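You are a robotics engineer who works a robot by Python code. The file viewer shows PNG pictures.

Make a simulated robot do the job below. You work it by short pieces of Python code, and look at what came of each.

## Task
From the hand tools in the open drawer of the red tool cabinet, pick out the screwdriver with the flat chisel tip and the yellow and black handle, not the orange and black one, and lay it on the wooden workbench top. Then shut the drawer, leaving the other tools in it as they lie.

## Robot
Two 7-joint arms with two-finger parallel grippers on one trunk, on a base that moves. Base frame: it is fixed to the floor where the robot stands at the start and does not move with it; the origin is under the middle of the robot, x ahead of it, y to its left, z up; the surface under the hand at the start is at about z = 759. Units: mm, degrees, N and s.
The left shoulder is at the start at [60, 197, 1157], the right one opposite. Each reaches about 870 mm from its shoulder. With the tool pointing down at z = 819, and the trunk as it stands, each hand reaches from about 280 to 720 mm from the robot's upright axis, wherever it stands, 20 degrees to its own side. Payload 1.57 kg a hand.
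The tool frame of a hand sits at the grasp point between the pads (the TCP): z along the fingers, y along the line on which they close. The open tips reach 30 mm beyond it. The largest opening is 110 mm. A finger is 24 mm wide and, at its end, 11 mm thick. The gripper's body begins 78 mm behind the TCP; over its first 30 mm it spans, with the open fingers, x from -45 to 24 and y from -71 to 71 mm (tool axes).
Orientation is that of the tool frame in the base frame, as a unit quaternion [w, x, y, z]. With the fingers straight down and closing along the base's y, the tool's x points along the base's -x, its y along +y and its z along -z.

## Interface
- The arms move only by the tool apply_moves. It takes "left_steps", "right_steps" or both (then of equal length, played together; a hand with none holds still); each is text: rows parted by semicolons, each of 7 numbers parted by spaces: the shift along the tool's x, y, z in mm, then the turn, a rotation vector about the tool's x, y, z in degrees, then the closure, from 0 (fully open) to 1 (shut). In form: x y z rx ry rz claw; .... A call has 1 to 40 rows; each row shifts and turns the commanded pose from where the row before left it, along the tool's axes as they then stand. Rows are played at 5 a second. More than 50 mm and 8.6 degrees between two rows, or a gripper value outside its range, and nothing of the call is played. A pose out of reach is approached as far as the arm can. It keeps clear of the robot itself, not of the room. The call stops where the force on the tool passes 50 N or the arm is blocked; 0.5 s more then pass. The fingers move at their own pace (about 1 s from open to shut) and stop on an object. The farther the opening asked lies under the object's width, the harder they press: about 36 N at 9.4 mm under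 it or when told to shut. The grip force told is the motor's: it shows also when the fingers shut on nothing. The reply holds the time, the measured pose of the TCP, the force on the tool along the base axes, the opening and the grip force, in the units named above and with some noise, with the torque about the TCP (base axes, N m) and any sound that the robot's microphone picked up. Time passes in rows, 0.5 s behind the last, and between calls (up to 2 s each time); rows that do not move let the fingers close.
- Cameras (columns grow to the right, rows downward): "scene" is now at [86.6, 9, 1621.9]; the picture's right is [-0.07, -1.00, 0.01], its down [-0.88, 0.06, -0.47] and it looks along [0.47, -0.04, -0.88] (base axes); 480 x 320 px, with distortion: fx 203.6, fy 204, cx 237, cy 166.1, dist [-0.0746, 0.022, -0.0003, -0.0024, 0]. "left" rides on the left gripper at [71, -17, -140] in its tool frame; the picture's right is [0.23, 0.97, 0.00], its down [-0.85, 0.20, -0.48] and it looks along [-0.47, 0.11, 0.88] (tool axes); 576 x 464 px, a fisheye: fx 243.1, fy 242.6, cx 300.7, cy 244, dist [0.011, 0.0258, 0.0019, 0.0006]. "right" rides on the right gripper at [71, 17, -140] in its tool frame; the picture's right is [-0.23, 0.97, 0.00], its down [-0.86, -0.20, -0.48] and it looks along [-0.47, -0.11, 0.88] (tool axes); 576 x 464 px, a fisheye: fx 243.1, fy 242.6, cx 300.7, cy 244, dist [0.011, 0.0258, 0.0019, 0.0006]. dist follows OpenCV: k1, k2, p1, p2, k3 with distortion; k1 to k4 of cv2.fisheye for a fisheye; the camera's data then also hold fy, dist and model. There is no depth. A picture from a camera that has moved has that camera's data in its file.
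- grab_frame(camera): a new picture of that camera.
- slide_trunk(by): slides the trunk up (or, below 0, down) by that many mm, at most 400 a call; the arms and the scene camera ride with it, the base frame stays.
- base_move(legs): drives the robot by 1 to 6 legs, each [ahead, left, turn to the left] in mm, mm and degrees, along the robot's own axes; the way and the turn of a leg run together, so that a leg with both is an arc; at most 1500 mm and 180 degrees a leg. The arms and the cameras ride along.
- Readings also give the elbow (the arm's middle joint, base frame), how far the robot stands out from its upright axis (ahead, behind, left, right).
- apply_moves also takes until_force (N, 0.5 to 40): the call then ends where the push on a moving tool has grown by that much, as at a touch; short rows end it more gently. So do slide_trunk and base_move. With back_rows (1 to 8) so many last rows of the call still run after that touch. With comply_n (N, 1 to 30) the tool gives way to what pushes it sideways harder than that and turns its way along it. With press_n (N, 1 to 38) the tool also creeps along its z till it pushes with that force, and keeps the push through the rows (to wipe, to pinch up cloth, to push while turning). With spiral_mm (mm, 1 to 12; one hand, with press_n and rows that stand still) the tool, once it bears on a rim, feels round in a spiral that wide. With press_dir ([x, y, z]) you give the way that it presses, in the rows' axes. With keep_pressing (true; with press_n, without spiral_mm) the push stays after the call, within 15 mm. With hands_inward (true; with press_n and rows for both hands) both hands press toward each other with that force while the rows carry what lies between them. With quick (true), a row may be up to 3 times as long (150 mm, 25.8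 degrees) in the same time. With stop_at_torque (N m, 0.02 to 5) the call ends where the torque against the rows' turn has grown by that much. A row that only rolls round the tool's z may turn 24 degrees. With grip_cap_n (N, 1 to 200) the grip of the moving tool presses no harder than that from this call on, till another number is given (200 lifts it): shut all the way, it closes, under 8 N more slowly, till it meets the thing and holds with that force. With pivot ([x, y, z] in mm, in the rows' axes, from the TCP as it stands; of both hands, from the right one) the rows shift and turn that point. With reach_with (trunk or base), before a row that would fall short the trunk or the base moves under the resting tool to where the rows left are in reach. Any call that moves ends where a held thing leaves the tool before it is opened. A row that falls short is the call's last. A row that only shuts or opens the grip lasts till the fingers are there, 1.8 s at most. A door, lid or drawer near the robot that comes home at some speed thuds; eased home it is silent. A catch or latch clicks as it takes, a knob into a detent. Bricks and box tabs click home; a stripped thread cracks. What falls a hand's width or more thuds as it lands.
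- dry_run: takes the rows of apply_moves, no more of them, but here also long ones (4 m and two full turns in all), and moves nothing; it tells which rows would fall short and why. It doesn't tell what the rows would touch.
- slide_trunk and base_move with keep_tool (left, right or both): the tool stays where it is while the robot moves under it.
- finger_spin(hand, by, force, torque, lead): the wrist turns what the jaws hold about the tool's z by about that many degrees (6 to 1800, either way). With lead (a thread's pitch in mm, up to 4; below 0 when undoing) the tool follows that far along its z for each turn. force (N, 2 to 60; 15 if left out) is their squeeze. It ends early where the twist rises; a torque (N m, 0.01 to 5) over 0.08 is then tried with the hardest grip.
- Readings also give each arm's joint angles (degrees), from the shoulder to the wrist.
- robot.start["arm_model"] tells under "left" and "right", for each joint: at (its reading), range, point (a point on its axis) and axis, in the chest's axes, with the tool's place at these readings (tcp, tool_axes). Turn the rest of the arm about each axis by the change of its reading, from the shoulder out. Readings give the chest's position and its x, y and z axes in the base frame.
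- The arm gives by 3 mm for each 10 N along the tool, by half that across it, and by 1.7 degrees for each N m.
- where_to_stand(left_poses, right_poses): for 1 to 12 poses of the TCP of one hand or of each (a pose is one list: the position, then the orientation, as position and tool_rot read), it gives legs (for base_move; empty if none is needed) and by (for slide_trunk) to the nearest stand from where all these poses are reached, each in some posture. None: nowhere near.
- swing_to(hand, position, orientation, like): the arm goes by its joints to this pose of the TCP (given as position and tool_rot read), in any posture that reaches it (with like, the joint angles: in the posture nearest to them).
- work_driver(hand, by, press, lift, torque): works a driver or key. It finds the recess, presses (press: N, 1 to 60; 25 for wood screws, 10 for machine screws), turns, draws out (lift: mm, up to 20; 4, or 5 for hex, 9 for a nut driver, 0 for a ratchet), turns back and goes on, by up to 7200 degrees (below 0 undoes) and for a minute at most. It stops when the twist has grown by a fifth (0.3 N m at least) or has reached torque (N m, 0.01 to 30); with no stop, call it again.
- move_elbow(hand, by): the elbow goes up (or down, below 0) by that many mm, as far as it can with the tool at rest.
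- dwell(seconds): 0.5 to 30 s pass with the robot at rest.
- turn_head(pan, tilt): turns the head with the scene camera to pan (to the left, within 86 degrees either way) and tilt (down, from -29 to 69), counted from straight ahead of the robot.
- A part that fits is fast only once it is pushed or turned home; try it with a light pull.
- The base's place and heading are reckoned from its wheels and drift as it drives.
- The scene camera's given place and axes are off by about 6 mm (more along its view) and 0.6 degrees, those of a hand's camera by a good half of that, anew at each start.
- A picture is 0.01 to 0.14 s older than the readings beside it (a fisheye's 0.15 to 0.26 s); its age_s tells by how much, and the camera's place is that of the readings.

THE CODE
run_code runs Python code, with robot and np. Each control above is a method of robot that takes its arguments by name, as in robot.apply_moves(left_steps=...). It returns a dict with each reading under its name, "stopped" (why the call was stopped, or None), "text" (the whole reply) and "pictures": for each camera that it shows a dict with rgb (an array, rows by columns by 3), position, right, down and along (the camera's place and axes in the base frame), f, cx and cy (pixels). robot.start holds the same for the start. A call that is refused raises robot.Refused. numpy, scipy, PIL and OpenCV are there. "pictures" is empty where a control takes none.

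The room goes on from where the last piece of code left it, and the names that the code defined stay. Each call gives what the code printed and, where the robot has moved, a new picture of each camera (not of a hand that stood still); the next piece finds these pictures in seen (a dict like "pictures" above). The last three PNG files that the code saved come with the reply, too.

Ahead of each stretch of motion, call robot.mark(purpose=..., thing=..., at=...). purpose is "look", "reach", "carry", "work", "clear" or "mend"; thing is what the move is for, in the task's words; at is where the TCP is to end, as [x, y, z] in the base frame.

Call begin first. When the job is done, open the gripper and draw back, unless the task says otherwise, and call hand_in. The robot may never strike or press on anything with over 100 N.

Request:
begin()

```text
The code runs in /workdir/runs/start0.
t: 0.0
left_position: [437.7, 94.5, 993.0]
left_tool_rot: [0.001, 0.001, 1.0, 0.0]
left_ft_force: [0.7, -0.6, 0.3]
left_ft_torque: [0.01, 0.02, 0.02]
left_width: 110.1
left_gripper_force: 0.1
left_joint angles: [-16.6, 23.6, -0.5, 111.4, -0.2, 45.4, 16.3]
left_elbow: [207.9, 154.5, 1426.1]
right_position: [357.5, -268.5, 1070.1]
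right_tool_rot: [0.001, 0.0, 1.0, 0.0]
right_ft_force: [-0.5, 0.0, 0.2]
right_ft_torque: [0.0, -0.01, -0.03]
right_width: 109.8
right_gripper_force: 0.1
right_joint angles: [11.5, 2.3, -3.7, 124.8, 0.6, 53.2, -15.5]
right_elbow: [104.6, -210.8, 1465.7]
trunk travel left (down, up): [-652.0, 338.0]
robot x, y, heading: [2.2, -2.5, 0.2]
stands out: [489.0, 295.0, 290.0, 340.0]
chest position: [-7.8, 9.9, 1158.2]
chest axes: [[1.0, 0.0001, 0.0062], [0.0, 1.0, -0.0085], [-0.0062, 0.0085, 0.9999]]
head pan, tilt: [-4.1, 62.3]
at 0 s; pictures: scene, right, left
```

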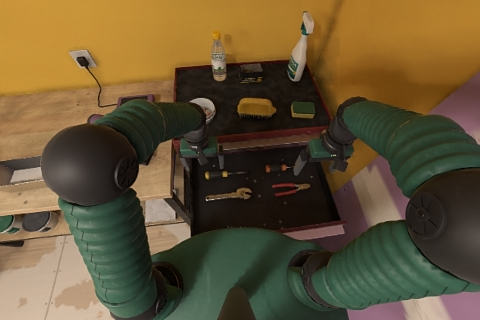

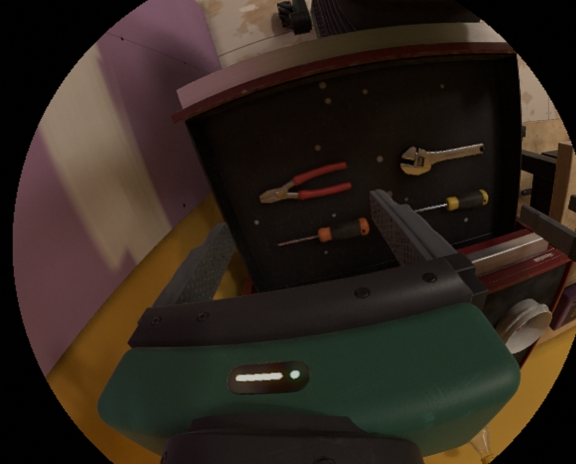

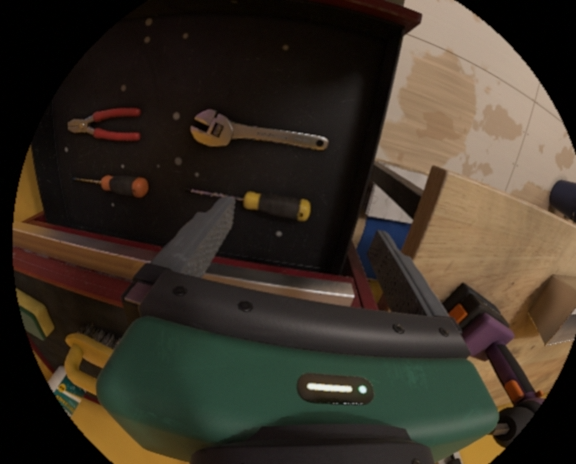

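```python
import cv2, PIL.Image as I
S=robot.start
print(S.keys())
P=S['pictures']
for k,p in P.items():
    print(k,{a:(b if a!='rgb' else b.shape) for a,b in p.items()})
def up(p,name,box=None,s=3):
    im=I.fromarray(np.asarray(p['rgb']).astype(np.uint8))
    if box: im=im.crop(box)
    im=im.resize((im.width*s,im.height*s),I.BICUBIC); im.save(name)
up(P['scene'],'a.png',s=3); up(P['left'],'b.png',s=2); up(P['right'],'c.png',s=2)
print(S['arm_model'])
```

```text
dict_keys(['stopped', 'text', 't', 'left_position', 'left_tool_rot', 'left_ft_force', 'left_ft_torque', 'left_width', 'left_gripper_force', 'left_joint angles', 'left_elbow', 'right_position', 'right_tool_rot', 'right_ft_force', 'right_ft_torque', 'right_width', 'right_gripper_force', 'right_joint angles', 'right_elbow', 'trunk travel left (down, up)', 'robot x, y, heading', 'stands out', 'chest position', 'chest axes', 'head pan, tilt', 'pictures', 'arm_model'])
scene {'position': array([  86.6,    9. , 1621.9]), 'right': array([-0.0707, -0.9975,  0.008 ]), 'down': array([-0.8804,  0.0586, -0.4706]), 'along': array([ 0.4689, -0.0403, -0.8823]), 'f': 203.6, 'cx': 237.0, 'cy': 166.1, 'fy': 204.0, 'dist': array([-0.0746,  0.022 , -0.0003, -0.0024,  0.    ]), 'model': 'radial', 'age_s': 0.068, 'rgb': (320, 480, 3)}
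right {'position': array([ 285.1, -251.9, 1208.4]), 'right': array([ 2.285e-01,  9.735e-01, -7.000e-04]), 'down': array([ 0.8542, -0.2001,  0.48  ]), 'along': array([ 0.4671, -0.1103, -0.8773]), 'f': 243.1, 'cx': 300.7, 'cy': 244.0, 'fy': 242.6, 'dist': array([0.011 , 0.0258, 0.0019, 0.0006]), 'model': 'fisheye', 'age_s': 0.214, 'rgb': (464, 576, 3)}
left {'position': array([ 364.9,   79.8, 1131.8]), 'right': array([-0.229 ,  0.9735, -0.0014]), 'down': array([0.854 , 0.2015, 0.4795]), 'along': array([ 0.4671,  0.1085, -0.8775]), 'f': 243.1, 'cx': 300.7, 'cy': 244.0, 'fy': 242.6, 'dist': array([0.011 , 0.0258, 0.0019, 0.0006]), 'model': 'fisheye', 'age_s': 0.209, 'rgb': (464, 576, 3)}
{'left': {'at': [-16.63, 23.6, -0.48, 111.38, -0.23, 45.37, 16.35], 'range': [[-129.0, 129.0], [-18.0, 155.0], [-147.0, 147.0], [2.0, 147.0], [-164.0, 164.0], [-115.0, 115.0], [-172.0, 172.0]], 'point': [[66.5, 188.2, -99.6], [67.1, 187.4, 0.4], [103.4, 176.0, 85.5], [219.2, 140.5, 269.5], [310.3, 114.5, 223.9], [452.4, 74.7, 73.9], [451.7, 75.9, 4.0]], 'axis': [[0.0062, -0.0085, 0.9999], [0.2863, 0.9581, 0.0064], [-0.3892, 0.1224, -0.913], [0.2789, 0.9603, 0.0098], [-0.6756, 0.1889, 0.7127], [0.2816, 0.9594, 0.0126], [0.0102, -0.0162, 0.9998]], 'slides': [False, False, False, False, False, False, False], 'tcp': [449.9, 78.7, -169.0], 'tool_axes': [[-0.9999, 0.0, 0.0102], [0.0002, 0.9999, 0.0162], [-0.0102, 0.0162, -0.9998]]}, 'right': {'at': [11.5, 2.31, -3.68, 124.82, 0.56, 53.24, -15.51], 'range': [[-129.0, 129.0], [-18.0, 155.0], [-147.0, 147.0], [2.0, 147.0], [-164.0, 164.0], [-115.0, 115.0], [-172.0, 172.0]], 'point': [[66.5, -206.1, -102.9], [67.1, -207.0, -2.9], [71.4, -208.5, 90.2], [115.5, -221.4, 305.6], [212.1, -247.5, 273.4], [373.2, -290.6, 145.0], [372.4, -289.6, 75.0]], 'axis':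 [[-0.0062, 0.0085, -0.9999], [0.1995, 0.9799, 0.0071], [0.0457, -0.0165, 0.9988], [0.2619, 0.9651, 0.004], [0.7654, -0.2052, -0.61], [0.2676, 0.9635, 0.0117], [-0.0108, 0.0151, -0.9998]], 'slides': [False, False, False, False, False, False, False], 'tcp': [370.5, -287.0, -97.9], 'tool_axes': [[-0.9999, 0.0001, 0.0108], [0.0002, 0.9999, 0.0151], [-0.0108, 0.0151, -0.9998]]}}
at 0 s; pictures: a.png, b.png, c.png
```

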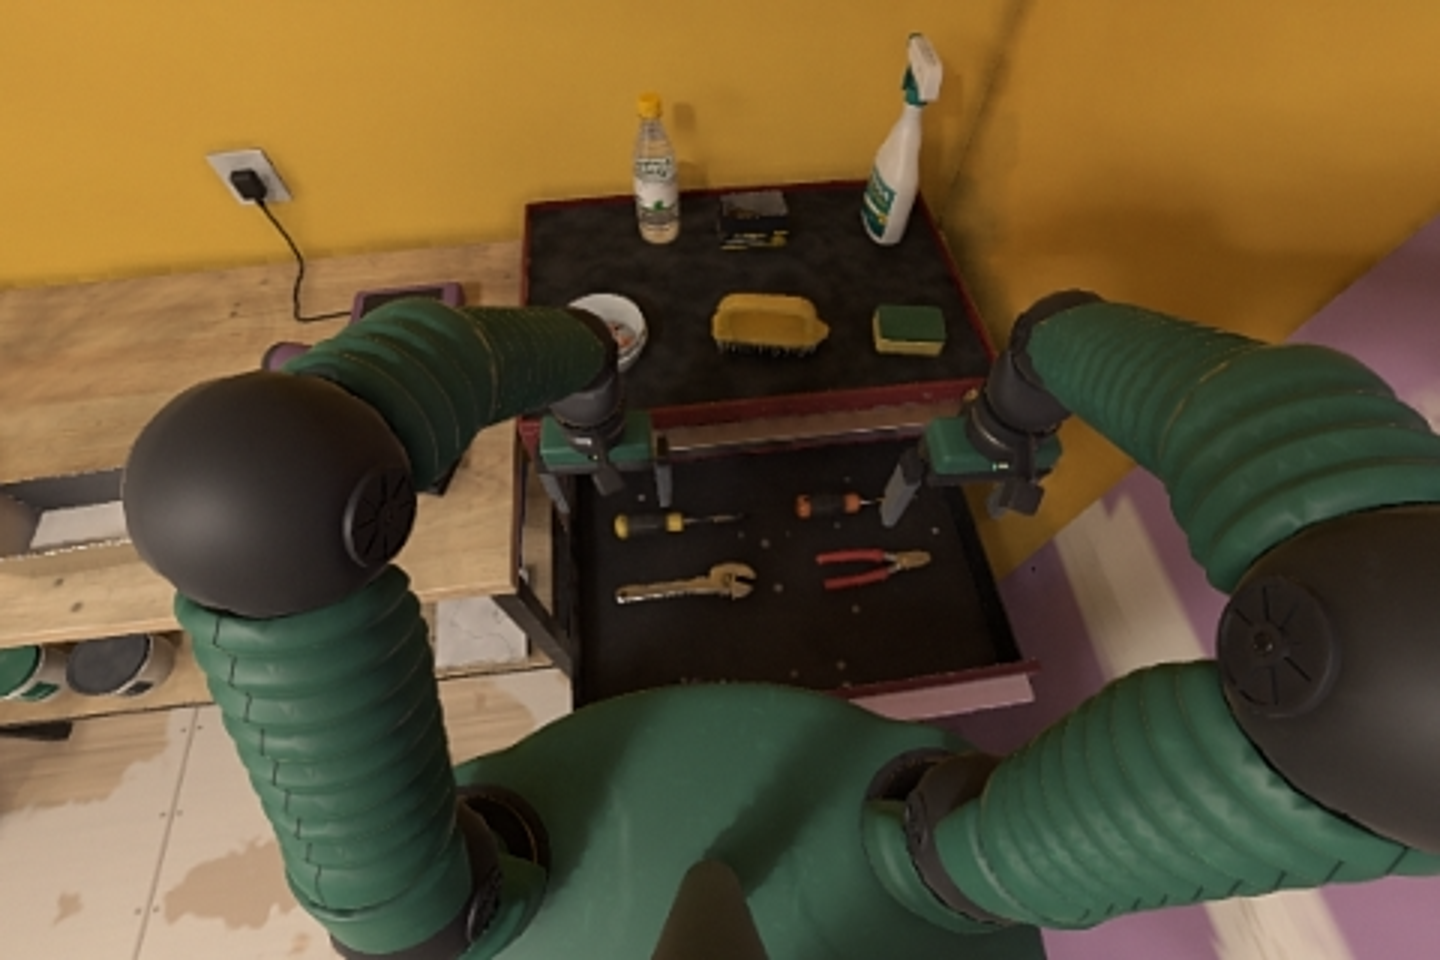

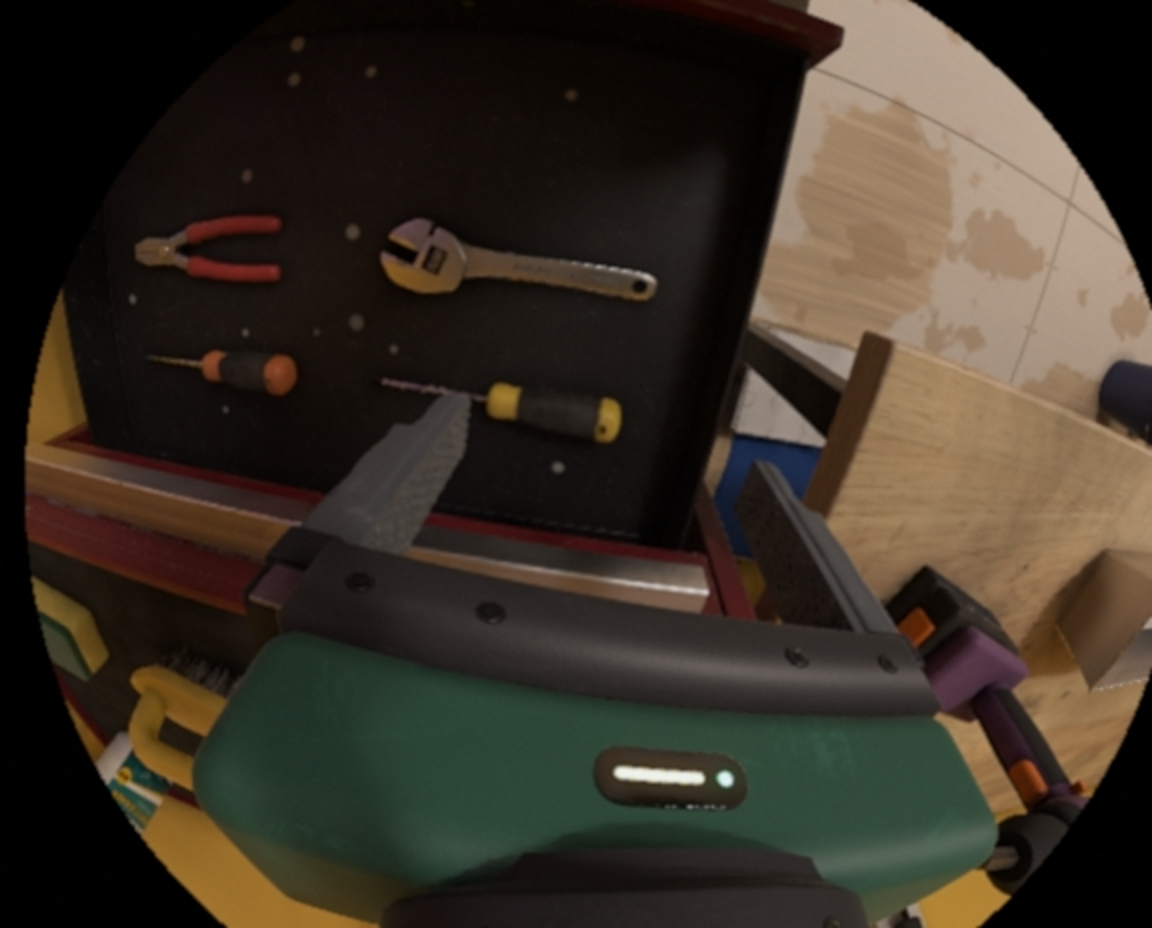

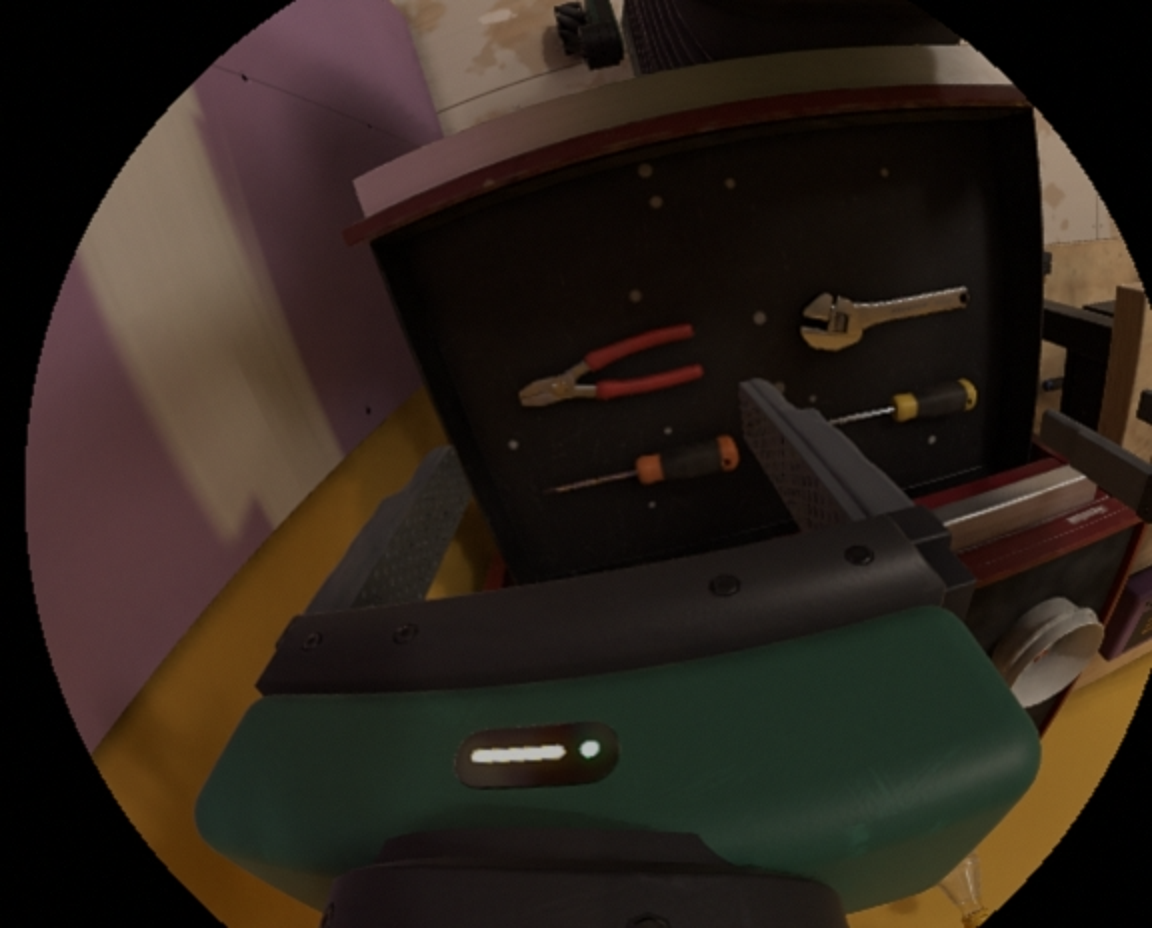

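```python
from scipy.spatial.transform import Rotation as R
def Kd(p): return np.array([[p['f'],0,p['cx']],[0,p.get('fy',p['f']),p['cy']],[0,0,1.]]), np.array(p['dist'],float)
def Rc(p): return np.array([p['right'],p['down'],p['along']],float).T
def ray(p,uv):
    K,d=Kd(p); a=np.array([[uv]],float)
    n=(cv2.fisheye.undistortPoints(a,K,d) if p['model']=='fisheye' else cv2.undistortPointsIter(a,K,d,None,None,(3,100,1e-9)))[0,0]
    v=Rc(p)@np.array([n[0],n[1],1]); return np.array(p['position'],float),v/np.linalg.norm(v)
def proj(p,X):
    K,d=Kd(p); X=np.atleast_2d(np.array(X,float)); c=((X-p['position'])@Rc(p)).reshape(-1,1,3)
    f=cv2.fisheye.projectPoints if p['model']=='fisheye' else cv2.projectPoints
    return f(c,np.zeros(3),np.zeros(3),K,d)[0].reshape(-1,2)
def tri(*obs):
    A=np.zeros((3,3));b=np.zeros(3);rs=[ray(p,uv) for p,uv in obs]
    for o,v in rs:
        M=np.eye(3)-np.outer(v,v);A+=M;b+=M@o
    X=np.linalg.solve(A,b)
    return X.round(1),[round(float(np.linalg.norm(np.cross(X-o,v))),1) for o,v in rs]
def onz(p,uv,z):
    o,v=ray(p,uv); return (o+v*(z-o[2])/v[2]).round(1)
sc,L,Rr=P['scene'],P['left'],P['right']
def s3(u,v): return (sc,((u+.5)/3-.5,(v+.5)/3-.5))
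def l2(u,v): return (L,((u+.5)/2-.5,(v+.5)/2-.5))
def r2(u,v): return (Rr,((u+.5)/2-.5,(v+.5)/2-.5))
print('handle end',tri(s3(614,526),l2(621,421),r2(976,394)))
print('handle front',tri(s3(684,521),l2(488,400),r2(894,409)))
print('spot',tri(s3(641,498),l2(558,467),r2(932,440)))
print('spot2',tri(s3(779,588),l2(352,232),r2(759,318)))
print('spot3',tri(s3(855,609),l2(247,176),r2(635,296)))
print('wrench hole',tri(s3(622,597),l2(640,286),r2(962,297)))
print('bench corner front right top',tri(s3(513,593),l2(893,341),r2(1143,290)))
print('bench corner front right bottom',tri(l2(866,332),r2(1117,287)))
print('drawer front right end',tri(s3(1038,665),r2(344,236)))
print('drawer handle right end outer',tri(s3(1034,700),r2(355,180)))
print('drawer handle right end inner',tri(s3(1028,673),r2(366,217)))
print('cab top left front',tri(s3(519,422),r2(1143,521)))
print('upper handle left',tri(l2(708,590),r2(1094,478)))
up(L,'b.png',box=(170,160,400,320),s=6); up(sc,'a.png',box=(0,70,260,260),s=5); up(Rr,'c.png',box=(390,100,576,330),s=5)
```

```text
handle end (array([492.1, 122.9, 782.9]), [4.0, 2.3, 2.0])
handle front (array([499.5,  17.5, 771. ]), [4.1, 1.2, 4.2])
spot (array([554.3,  83.9, 754.7]), [2.9, 0.8, 2.2])
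spot2 (array([ 385.4, -120.2,  754.9]), [5.0, 0.9, 4.9])
spot3 (array([ 343.6, -231. ,  755.5]), [6.3, 0.7, 6.2])
wrench hole (array([387.8, 113.4, 762.6]), [1.9, 0.8, 2.7])
bench corner front right top (array([361.9, 237.3, 895.9]), [5.8, 5.1, 0.9])
bench corner front right bottom (array([366.5, 243.6, 862. ]), [0.8, 0.8])
drawer front right end (array([ 223.7, -421.2,  872.1]), [4.1, 4.1])
drawer handle right end outer (array([ 184.2, -409. ,  857.3]), [2.3, 2.3])
drawer handle right end inner (array([ 215.9, -405.2,  867. ]), [1.7, 1.7])
cab top left front (array([569.3, 223.7, 964.1]), [1.4, 1.4])
upper handle left (array([536.1, 183.9, 915.7]), [3.1, 3.1])
at 0 s; pictures: b.png, a.png, c.png
```

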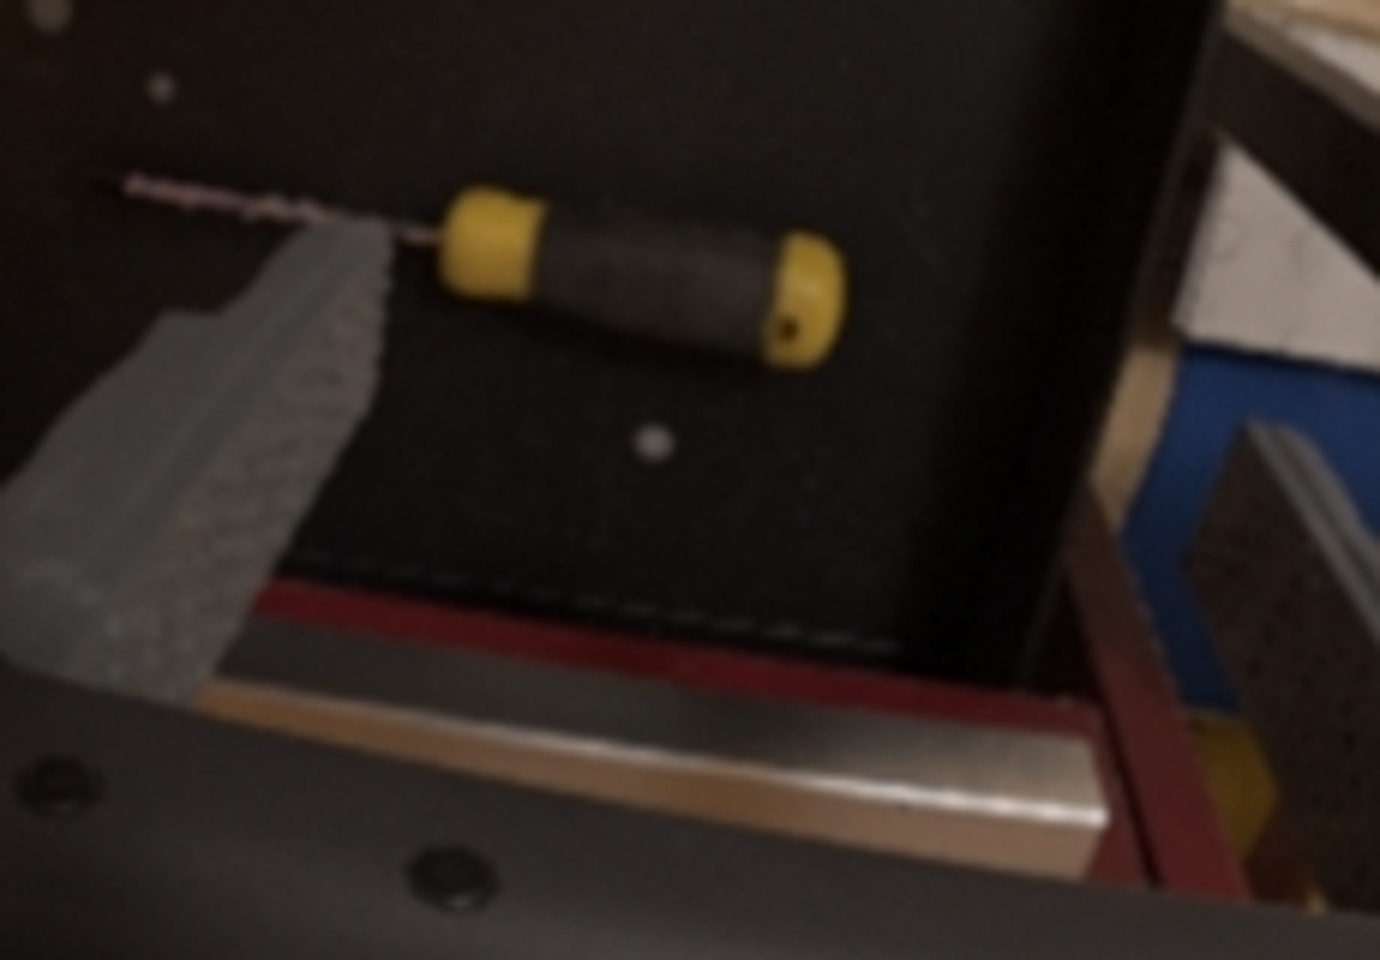

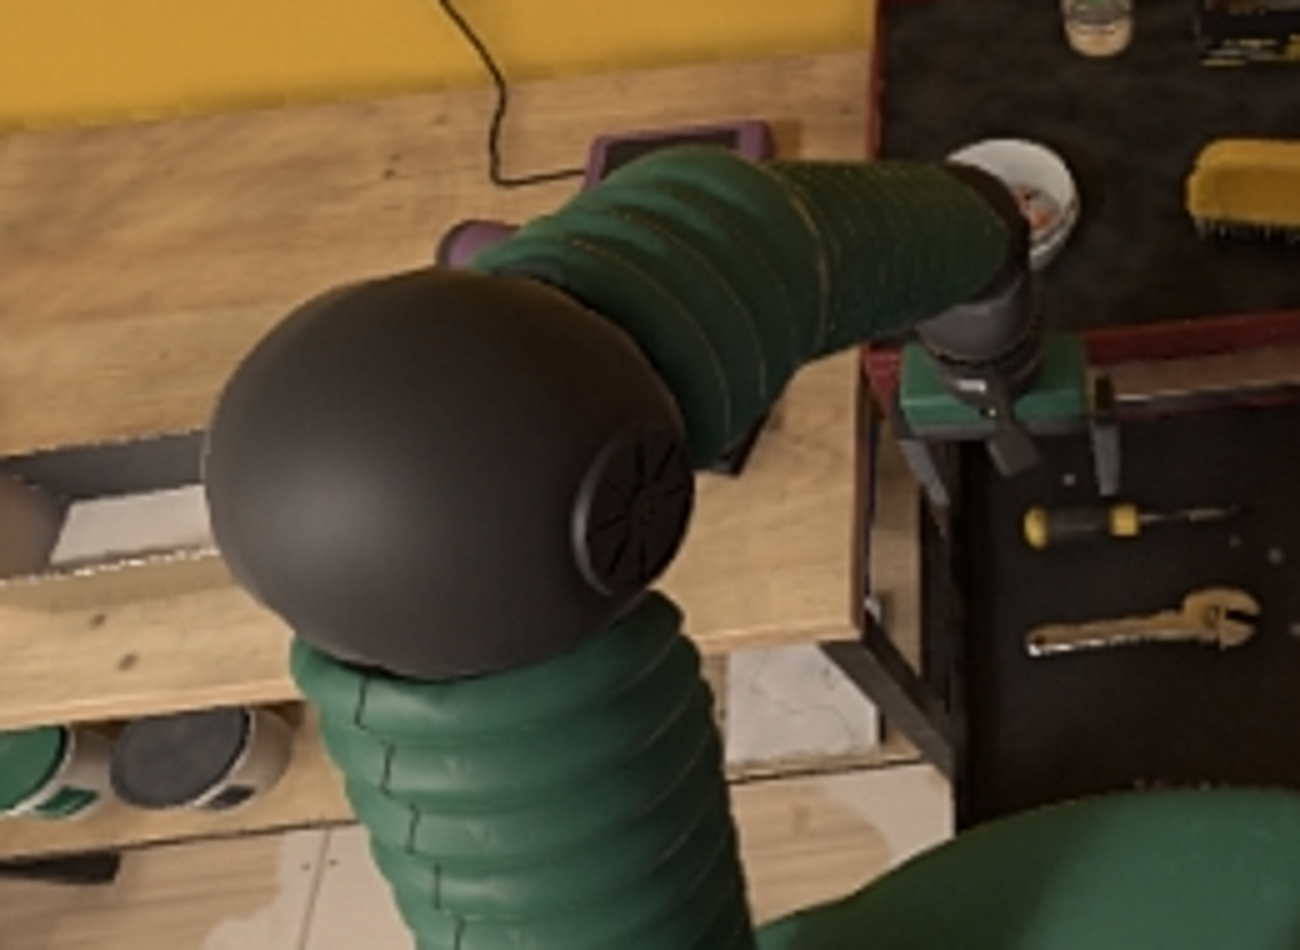

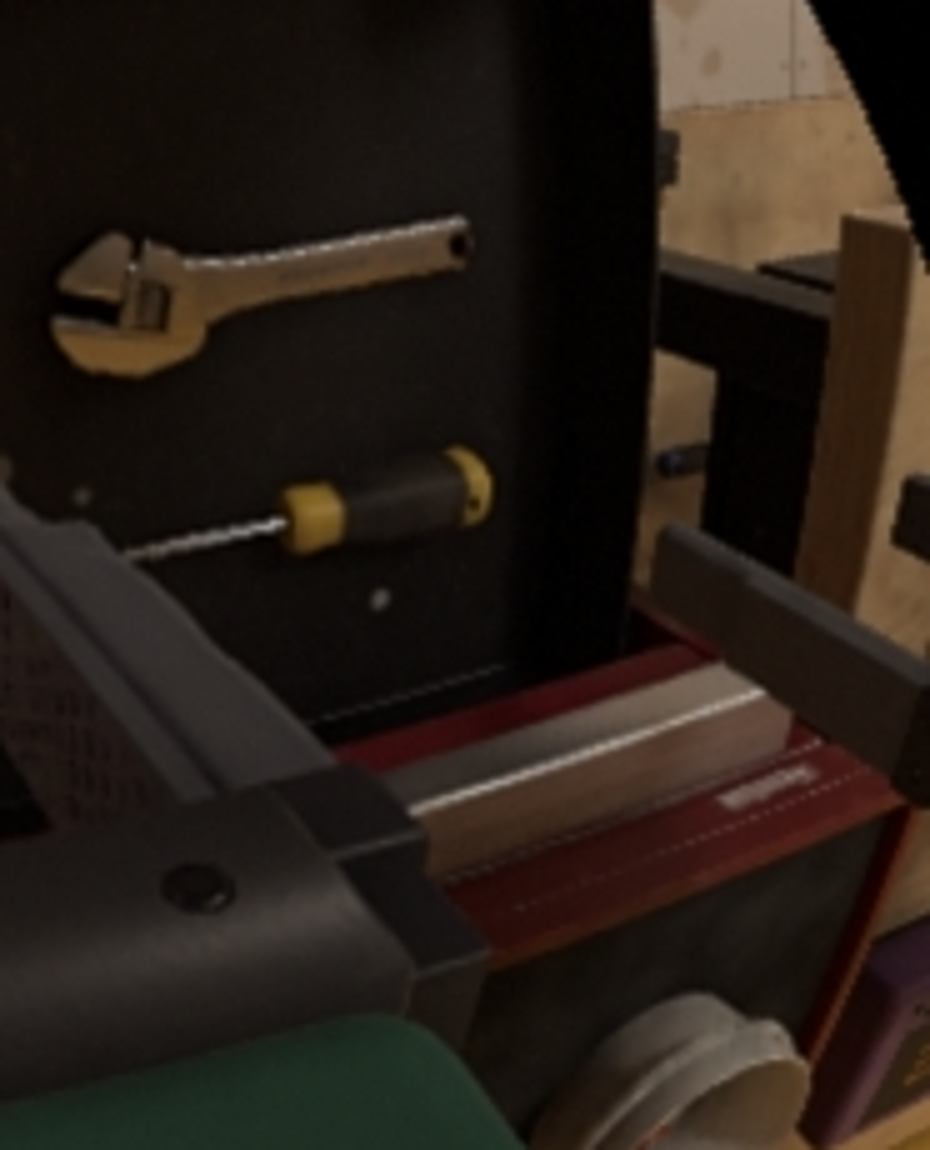

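```python
def Rq(q): return R.from_quat([q[1],q[2],q[3],q[0]])
def toq(r): q=r.as_quat(); return [q[3],q[0],q[1],q[2]]
pL=np.array(S['left_position']);RL=Rq(S['left_tool_rot'])
pR=np.array(S['right_position']);RR=Rq(S['right_tool_rot'])
def toolray(ob,p0,r0):
    o,v=ray(*ob); return r0.inv().apply(o-p0), r0.inv().apply(v)
def at(o,v,i,val): return (o+v*(val-o[i])/v[i]).round(1)
print(toolray(l2(600,488),pL,RL))
for n,uv in dict(green_l=(195,770),green_r=(997,830),green_ll=(283,634),green_lr=(940,716),rail_l=(340,540),rail_r=(905,634),tipR=(757,462),tipL=(470,396)).items():
    o,v=toolray(l2(*uv),pL,RL); print(n,at(o,v,0,24),at(o,v,0,12),at(o,v,2,-78))
# stack frames for less noise
def stack(cam,n=6):
    fr=[robot.grab_frame(camera=cam)['pictures'][cam] for i in range(n)]
    p=dict(fr[-1]); p['rgb']=np.mean([np.asarray(f['rgb'],float) for f in fr],0); return p
def upg(p,name,box=None,s=3,g=0.6):
    q=dict(p); q['rgb']=255*(np.asarray(p['rgb'],float)/255)**g; up(q,name,box,s)
sc0,L0,R0=stack('scene'),stack('left'),stack('right')
upg(sc0,'a.png',box=(165,110,365,200),s=7); upg(L0,'b.png',s=2); upg(R0,'c.png',s=2)
print('bench')
for n,ob in dict(bat1=l2(925,568),bat2=l2(1015,645),box1=l2(1058,625),box2=l2(1092,688),edge=l2(1150,452),sbat=s3(443,494),sedge=s3(0,645),sbox=s3(130,562),sbox2=s3(0,577)).items(): print(n,onz(*ob,898))
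```

```text
(array([  72.49270941,  -14.84529271, -138.94529271]), array([-0.46515312,  0.10542145,  0.87893054]))
green_l [  24.   -44.9 -123.5] [  12.   -52.3 -119.7] [-119.4 -133.6  -78. ]
green_r [  24.    53.4 -123.2] [  12.    70.2 -119.3] [-115.4  249.5  -78. ]
green_ll [  24.   -44.4 -103. ] [ 12.  -51.8 -94.1] [ -9.8 -65.1 -78. ]
green_lr [  24.    54.2 -101.8] [ 12.   71.2 -92.7] [ -7.2  98.5 -78. ]
rail_l [ 24.  -45.7 -82.3] [ 12.  -53.3 -68.3] [ 20.3 -48.  -78. ]
rail_r [ 24.   57.9 -81.3] [ 12.   75.9 -67. ] [ 21.2  62.1 -78. ]
tipR [ 24.   44.8 -10. ] [12.  59.6 21.9] [ 49.6  13.4 -78. ]
tipL [ 24.  -42.3  -8.4] [ 12.  -49.1  23.9] [ 49.9 -27.7 -78. ]
bench
bat1 [499.5 349.6 898. ]
bat2 [565.7 536.7 898. ]
box1 [536.1 586.3 898. ]
box2 [633.8 809.  898. ]
edge [349.9 547.6 898. ]
sbat [503.7 340.1 898. ]
sedge [325.2 870.8 898. ]
sbox [428.5 749.  898. ]
sbox2 [417.6 915.3 898. ]
at 0 s; pictures: a.png, b.png, c.png
```

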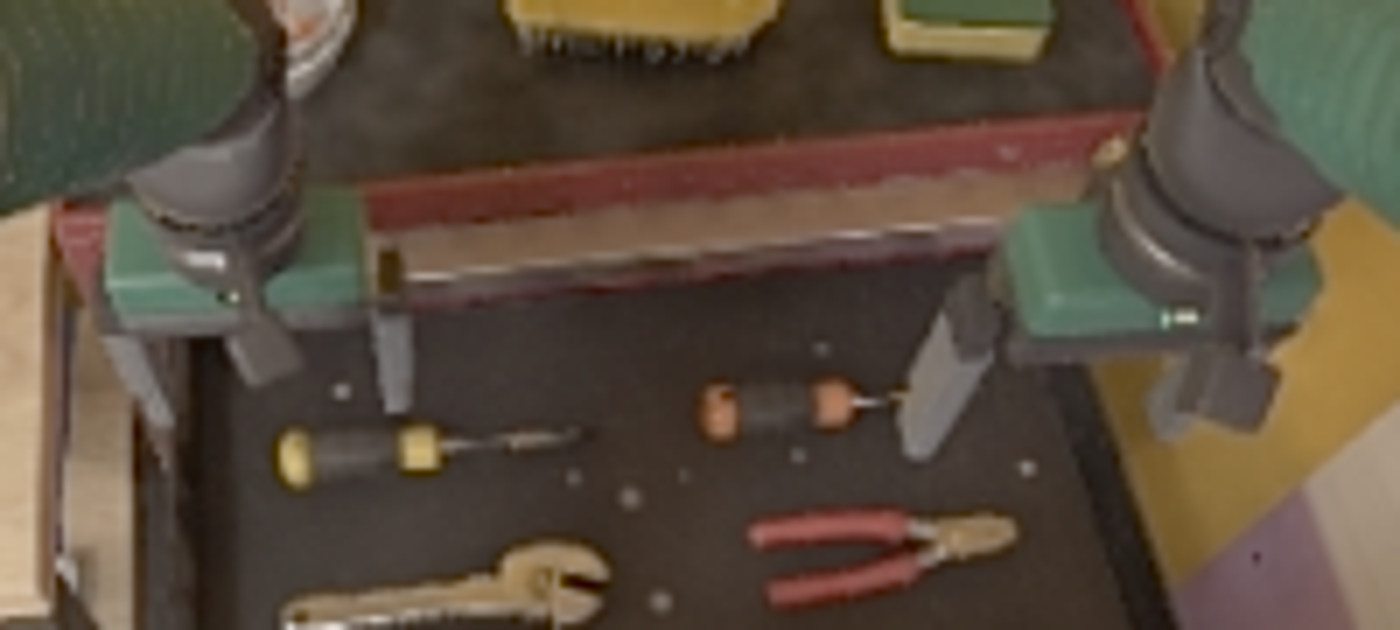

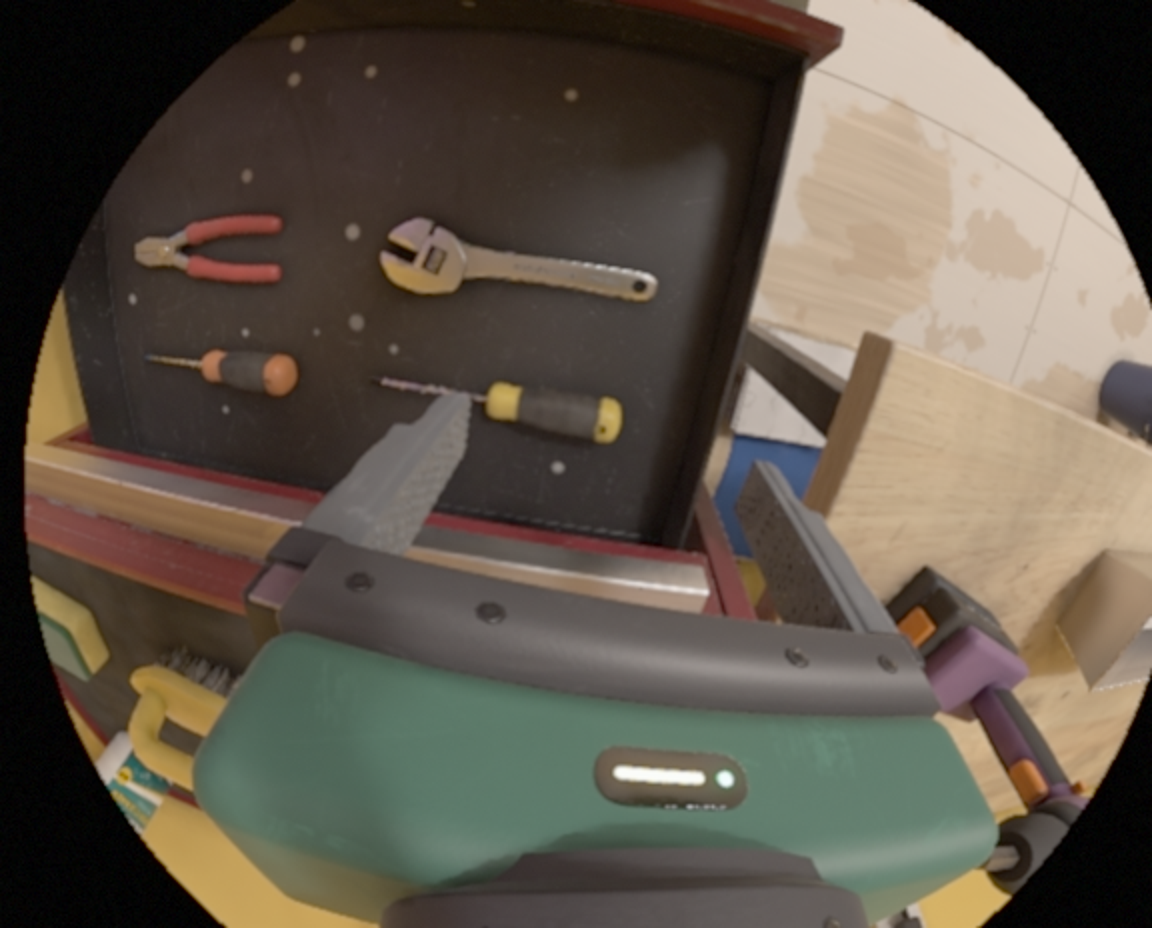

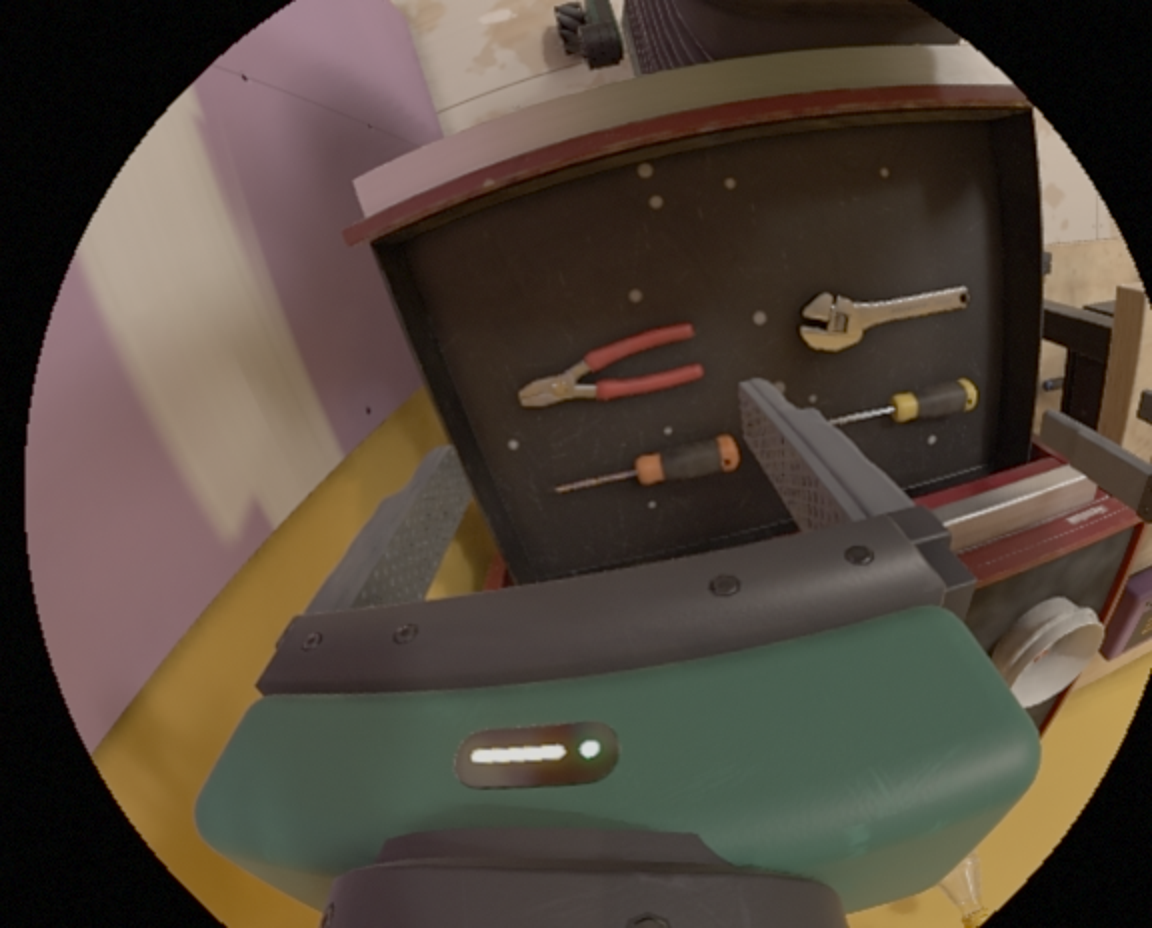

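```python
from scipy.optimize import least_squares
def cen(p,uv,r=3):
    g=np.asarray(p['rgb'],float).mean(2); u,v=uv
    for i in range(3):
        ui,vi=int(round(u)),int(round(v)); w=g[vi-r:vi+r+1,ui-r:ui+r+1]; w=np.clip(w-(w.min()+0.4*(w.max()-w.min())),0,None)
        yy,xx=np.mgrid[-r:r+1,-r:r+1]; u=ui+(w*xx).sum()/w.sum(); v=vi+(w*yy).sum()/w.sum()
    return np.array([u,v])
def s7(u,v): return (sc,(165+(u+.5)/7-.5,110+(v+.5)/7-.5))
spots=[(s7(342,391),l2(558,467),r2(932,440)),(s7(660,601),l2(352,232),r2(759,318)),(s3(855,609),l2(247,176),r2(635,296)),
(s7(574,478),l2(394,349),r2(813,399)),(s7(798,456),l2(245,332),r2(668,431)),(s7(1027,468),l2(133,299),r2(513,444)),(s7(822,348),l2(226,409),r2(652,505)),
(s3(841,665),l2(294,79),r2(656,202)),(None,l2(371,72),r2(730,183)),(None,l2(571,95),r2(884,172)),(None,l2(297,44),r2(645,171))]
cams=[sc0,L0,R0]
for c,c0 in zip(cams,(sc,L,Rr)): print(c['position'],c0['position'],c['along'],c0['along'])
obs=[]
for i,sp in enumerate(spots):
    for j,o in enumerate(sp):
        if o: obs.append((i,j,cen(cams[j],o[1],2 if j==0 else 4)))
def adj(p,d):
    q=dict(p); M=R.from_rotvec(np.radians(d[3:])).as_matrix()@Rc(p); q['position']=p['position']+d[:3]; q['right'],q['down'],q['along']=M.T; return q
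X0=np.array([onz(*sp[1],759)[:2] for sp in spots])
def res(x):
    cs=[adj(cams[j],x[6*j:6*j+6]) for j in range(3)]; z=x[18]; X=x[19:].reshape(-1,2); r=[]
    for i,j,uv in obs: r+=list((proj(cs[j],[*X[i],z])[0]-uv)/0.3)
    r+=list(x[:6]/[4,4,5,.4,.4,.4])+list(x[6:12]/[2,2,2.5,.22,.22,.22])+list(x[12:18]/[2,2,2.5,.22,.22,.22])+[(z-759)/3]
    return np.array(r)
sol=least_squares(res,np.r_[np.zeros(18),759,X0.ravel()]); x=sol.x
print(x[:18].reshape(3,6).round(2),x[18],sol.cost)
sc,L,Rr=[adj(cams[j],x[6*j:6*j+6]) for j in range(3)]
def l6(u,v): return (L,(170+(u+.5)/6-.5,160+(v+.5)/6-.5))
def r5(u,v): return (Rr,(390+(u+.5)/5-.5,100+(v+.5)/5-.5))
print('shaft root',tri(s7(440,447),l6(441,238),r5(287,521)))
print('hole',tri(l6(788,329),r5(474,503)))
print('end',onz(*l6(845,300),775),onz(*s7(276,460),775),'tip',onz(*l6(92,180),768),onz(*s7(590,434),768))
print('cap sides',onz(*l6(797,232),775),onz(*l6(785,369),775),'collar',onz(*l6(487,187),773),onz(*l6(478,299),773))
def line(obsl):
    rs=[ray(*o) for o in obsl]
    def f(x):
        p=np.array([x[0],0,x[1]]);d=np.array([x[2],1,0]);
        return [np.dot(p-o,np.cross(v,d))/np.linalg.norm(np.cross(v,d)) for o,v in rs]
    s=least_squares(f,[500,900,0]); return s.x.round(3),s.fun.round(1)
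print('pull edge',line([s7(420,279),s7(700,247),s7(980,220),l6(220,686),l6(700,755),l6(1090,815),r5(420,808),r5(755,693),l2(60,468)]))
print('upper face lower edge',line([s7(430,308),s7(960,253),l6(280,580),l6(1050,697),r5(340,745),r5(690,645)]))
print('top edge',line([s7(380,186),s7(1130,113),r5(500,968),r5(880,815),l2(60,550),l2(240,612)]))
print('open front top inner',line([r2(400,229),r2(600,152),r2(800,112),r2(1000,106),l2(660,12),l2(790,52),s3(880,682),s3(1000,666)]))
print('open pull outer',line([r2(360,178),r2(600,88),r2(800,54),r2(950,45),s3(890,721),s3(1030,701)]))
print('front right end',tri(s3(1038,665),r2(344,236)),tri(s3(1034,700),r2(355,180)))
print('bench',tri(s3(513,593),l2(893,341),r2(1143,290)))
print('left wall top',[onz(*o,860) for o in (l2(805,70),l2(750,320),l2(690,530),r2(1038,150),r2(1033,430),s3(572,700))])
print('wrench',[onz(*o,765) for o in (l2(430,294),l2(480,277),l2(560,287),l2(645,301))])
```

```text
[  86.6    9.  1621.9] [  86.6    9.  1621.9] [ 0.4689 -0.0403 -0.8823] [ 0.4689 -0.0403 -0.8823]
[ 364.9   79.8 1131.8] [ 364.9   79.8 1131.8] [ 0.4671  0.1085 -0.8775] [ 0.4671  0.1085 -0.8775]
[ 285.1 -251.9 1208.4] [ 285.1 -251.9 1208.4] [ 0.4671 -0.1103 -0.8773] [ 0.4671 -0.1103 -0.8773]
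[[-3.89 -0.01  5.29 -0.04  0.34 -0.3 ]
 [-1.07 -2.15  0.21 -0.09  0.13 -0.14]
 [ 2.04  2.15 -0.7  -0.12 -0.14  0.14]] 757.796796284576 6.881605116307209
shaft root (array([493.9,  15.1, 776.5]), [1.0, 1.3, 0.6])
hole (array([495.4, 107.8, 789.4]), [0.2, 0.2])
end [489.8 121.6 775. ] [492.  122.8 775. ] tip [500.4 -87.8 768. ] [499.6 -86.6 768. ]
cap sides [474.5 105.2 775. ] [512.5 110.9 775. ] collar [480.3  24.7 773. ] [511.5  27.  773. ]
pull edge (array([ 5.26315e+02,  9.34099e+02, -5.40000e-02]), array([ 0.7, -0.9,  0.1, -0.6,  1.1, -0.6,  0.4, -0.4,  0.2]))
upper face lower edge (array([ 5.48091e+02,  8.65628e+02, -4.70000e-02]), array([ 0.9, -0.7, -0.8,  0.2,  1.9, -1.5]))
top edge (array([ 5.62982e+02,  9.77275e+02, -5.00000e-02]), array([ 1.1, -1.1, -0.3, -1.6,  1.1,  0.9]))
open front top inner (array([ 2.07367e+02,  8.14603e+02, -4.90000e-02]), array([-1.4,  3. ,  4.5,  1. , -0.7, -3.3, -2.8, -0.6]))
open pull outer (array([ 1.57374e+02,  8.27120e+02, -5.00000e-02]), array([ 0.1, -0.5, -1.2,  1.6, -1.2,  1.3]))
front right end (array([ 220.1, -441.2,  837.4]), [0.9, 0.9]) (array([ 178.1, -424.8,  828. ]), [1.2, 1.2])
bench (array([360.4, 237.3, 893.6]), [8.7, 4.9, 4.0])
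left wall top [array([233.1, 158.7, 860. ]), array([382.5, 167.7, 860. ]), array([525.5, 175.8, 860. ]), array([244.1, 127.3, 860. ]), array([505.2, 140.4, 860. ]), array([221.4, 162.3, 860. ])]
wrench [array([423.2, -44.2, 765. ]), array([404.2,  -6.9, 765. ]), array([400.6,  53.6, 765. ]), array([396.7, 117.2, 765. ])]
at 0 s; pictures: none, as the robot has not moved
```

```python
from scipy.spatial.transform import Slerp
from scipy.interpolate import PchipInterpolator
last=S
def pose(h): return np.array(last[h+'_position'],float),Rq(last[h+'_tool_rot'])
def rows_from(p0,r0,ps,rs,cs):
    out=[]
    for p,r,c in zip(ps,rs,cs):
        d=r0.inv().apply(p-p0); w=np.degrees((r0.inv()*r).as_rotvec())
        out.append(' '.join('%.3f'%v for v in [*d,*w,min(1,max(0,c))])); p0,r0=p,r
    return '; '.join(out)
def ease(n): t=np.arange(1,n+1)/n; return t*t*(3-2*t)
def lin(h,p1,r1,c0,c1,n,start=None):
    p0,r0=start or pose(h); s=ease(n); sl=Slerp([0,1],R.concatenate([r0,r1]))
    return rows_from(p0,r0,[p0+(np.array(p1)-p0)*u for u in s],[sl(u) for u in s],[c0+(c1-c0)*u for u in s])
def go(**k):
    global last
    last=robot.apply_moves(**k); print(last['text']); return last
DOWN=Rq([0,0,1,0])
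def ori(yaw,tilt,spin): return R.from_euler('z',yaw,degrees=True)*R.from_euler('y',-tilt,degrees=True)*R.from_euler('z',spin,degrees=True)*DOWN
Rg=ori(2.6,16,90); print(Rg.as_matrix().T.round(3))
G=np.array([492.,66,777]); zt=Rg.apply([0,0,1])
pre=G-zt*(23+65); print(pre)
cw=lambda w:1-w/110
rows=lin('left',pre,Rg,0,cw(50),18)
d=robot.dry_run(left_steps=rows); print(d['text'])
d2=robot.dry_run(left_steps=rows+'; 0 0 32 0 0 0 0.55; 0 0 33 0 0 0 0.55'); print(d2['text'])
```

```text
[[ 0.045 -0.999  0.   ]
 [-0.96  -0.044 -0.276]
 [ 0.275  0.013 -0.961]]
[467.76888264  64.8996714  861.59102924]
every row is in reach
every row is in reach
at 0 s; pictures: scene
```

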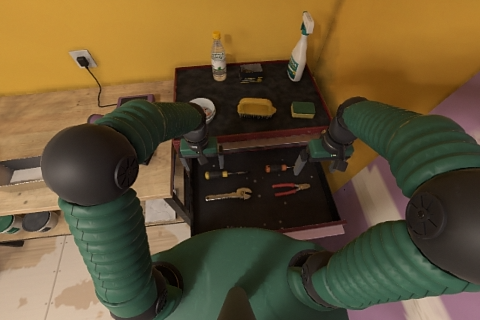

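```python
robot.mark(purpose='reach',thing='screwdriver with the yellow and black handle',at=[float(v) for v in (G-zt*23).round(1)])
r=go(left_steps=rows)
sc1,L1,R1=stack('scene'),stack('left'),stack('right')
upg(sc1,'a.png',s=3,g=.8); upg(L1,'b.png',s=2,g=.7); upg(R1,'c.png',box=(390,100,576,330),s=5,g=.7)
```

```text
t: 6.2
left_position: [470.0, 65.2, 860.9]
left_tool_rot: [-0.102, 0.715, -0.685, 0.096]
left_ft_force: [-0.3, 0.0, 0.1]
left_ft_torque: [-0.01, 0.02, 0.01]
left_width: 51.0
left_gripper_force: 0.0
left_joint angles: [-30.7, 41.7, -9.3, 117.3, -11.4, 7.7, 128.0]
left_elbow: [263.3, 81.4, 1364.3]
right_position: [357.6, -268.9, 1070.0]
right_tool_rot: [0.002, 0.0, 1.0, -0.001]
right_ft_force: [-0.6, -0.4, 0.1]
right_ft_torque: [-0.01, 0.02, 0.01]
right_width: 109.8
right_gripper_force: 0.1
right_joint angles: [11.4, 2.2, -3.7, 124.9, 0.5, 53.2, -15.4]
right_elbow: [104.6, -210.8, 1465.7]
left joints allow a turn about the tool's z of: [360.0, 0.0]
trunk travel left (down, up): [-652.0, 338.0]
robot x, y, heading: [2.2, -2.5, 0.2]
stands out: [513.0, 295.0, 298.0, 340.0]
chest position: [-7.6, 9.5, 1158.0]
chest axes: [[1.0, 0.0, 0.006], [0.0, 1.0, -0.0082], [-0.006, 0.0082, 0.9999]]
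head pan, tilt: [-4.1, 62.3]
at 6 s; pictures: scene, left, a.png, b.png, c.png
```

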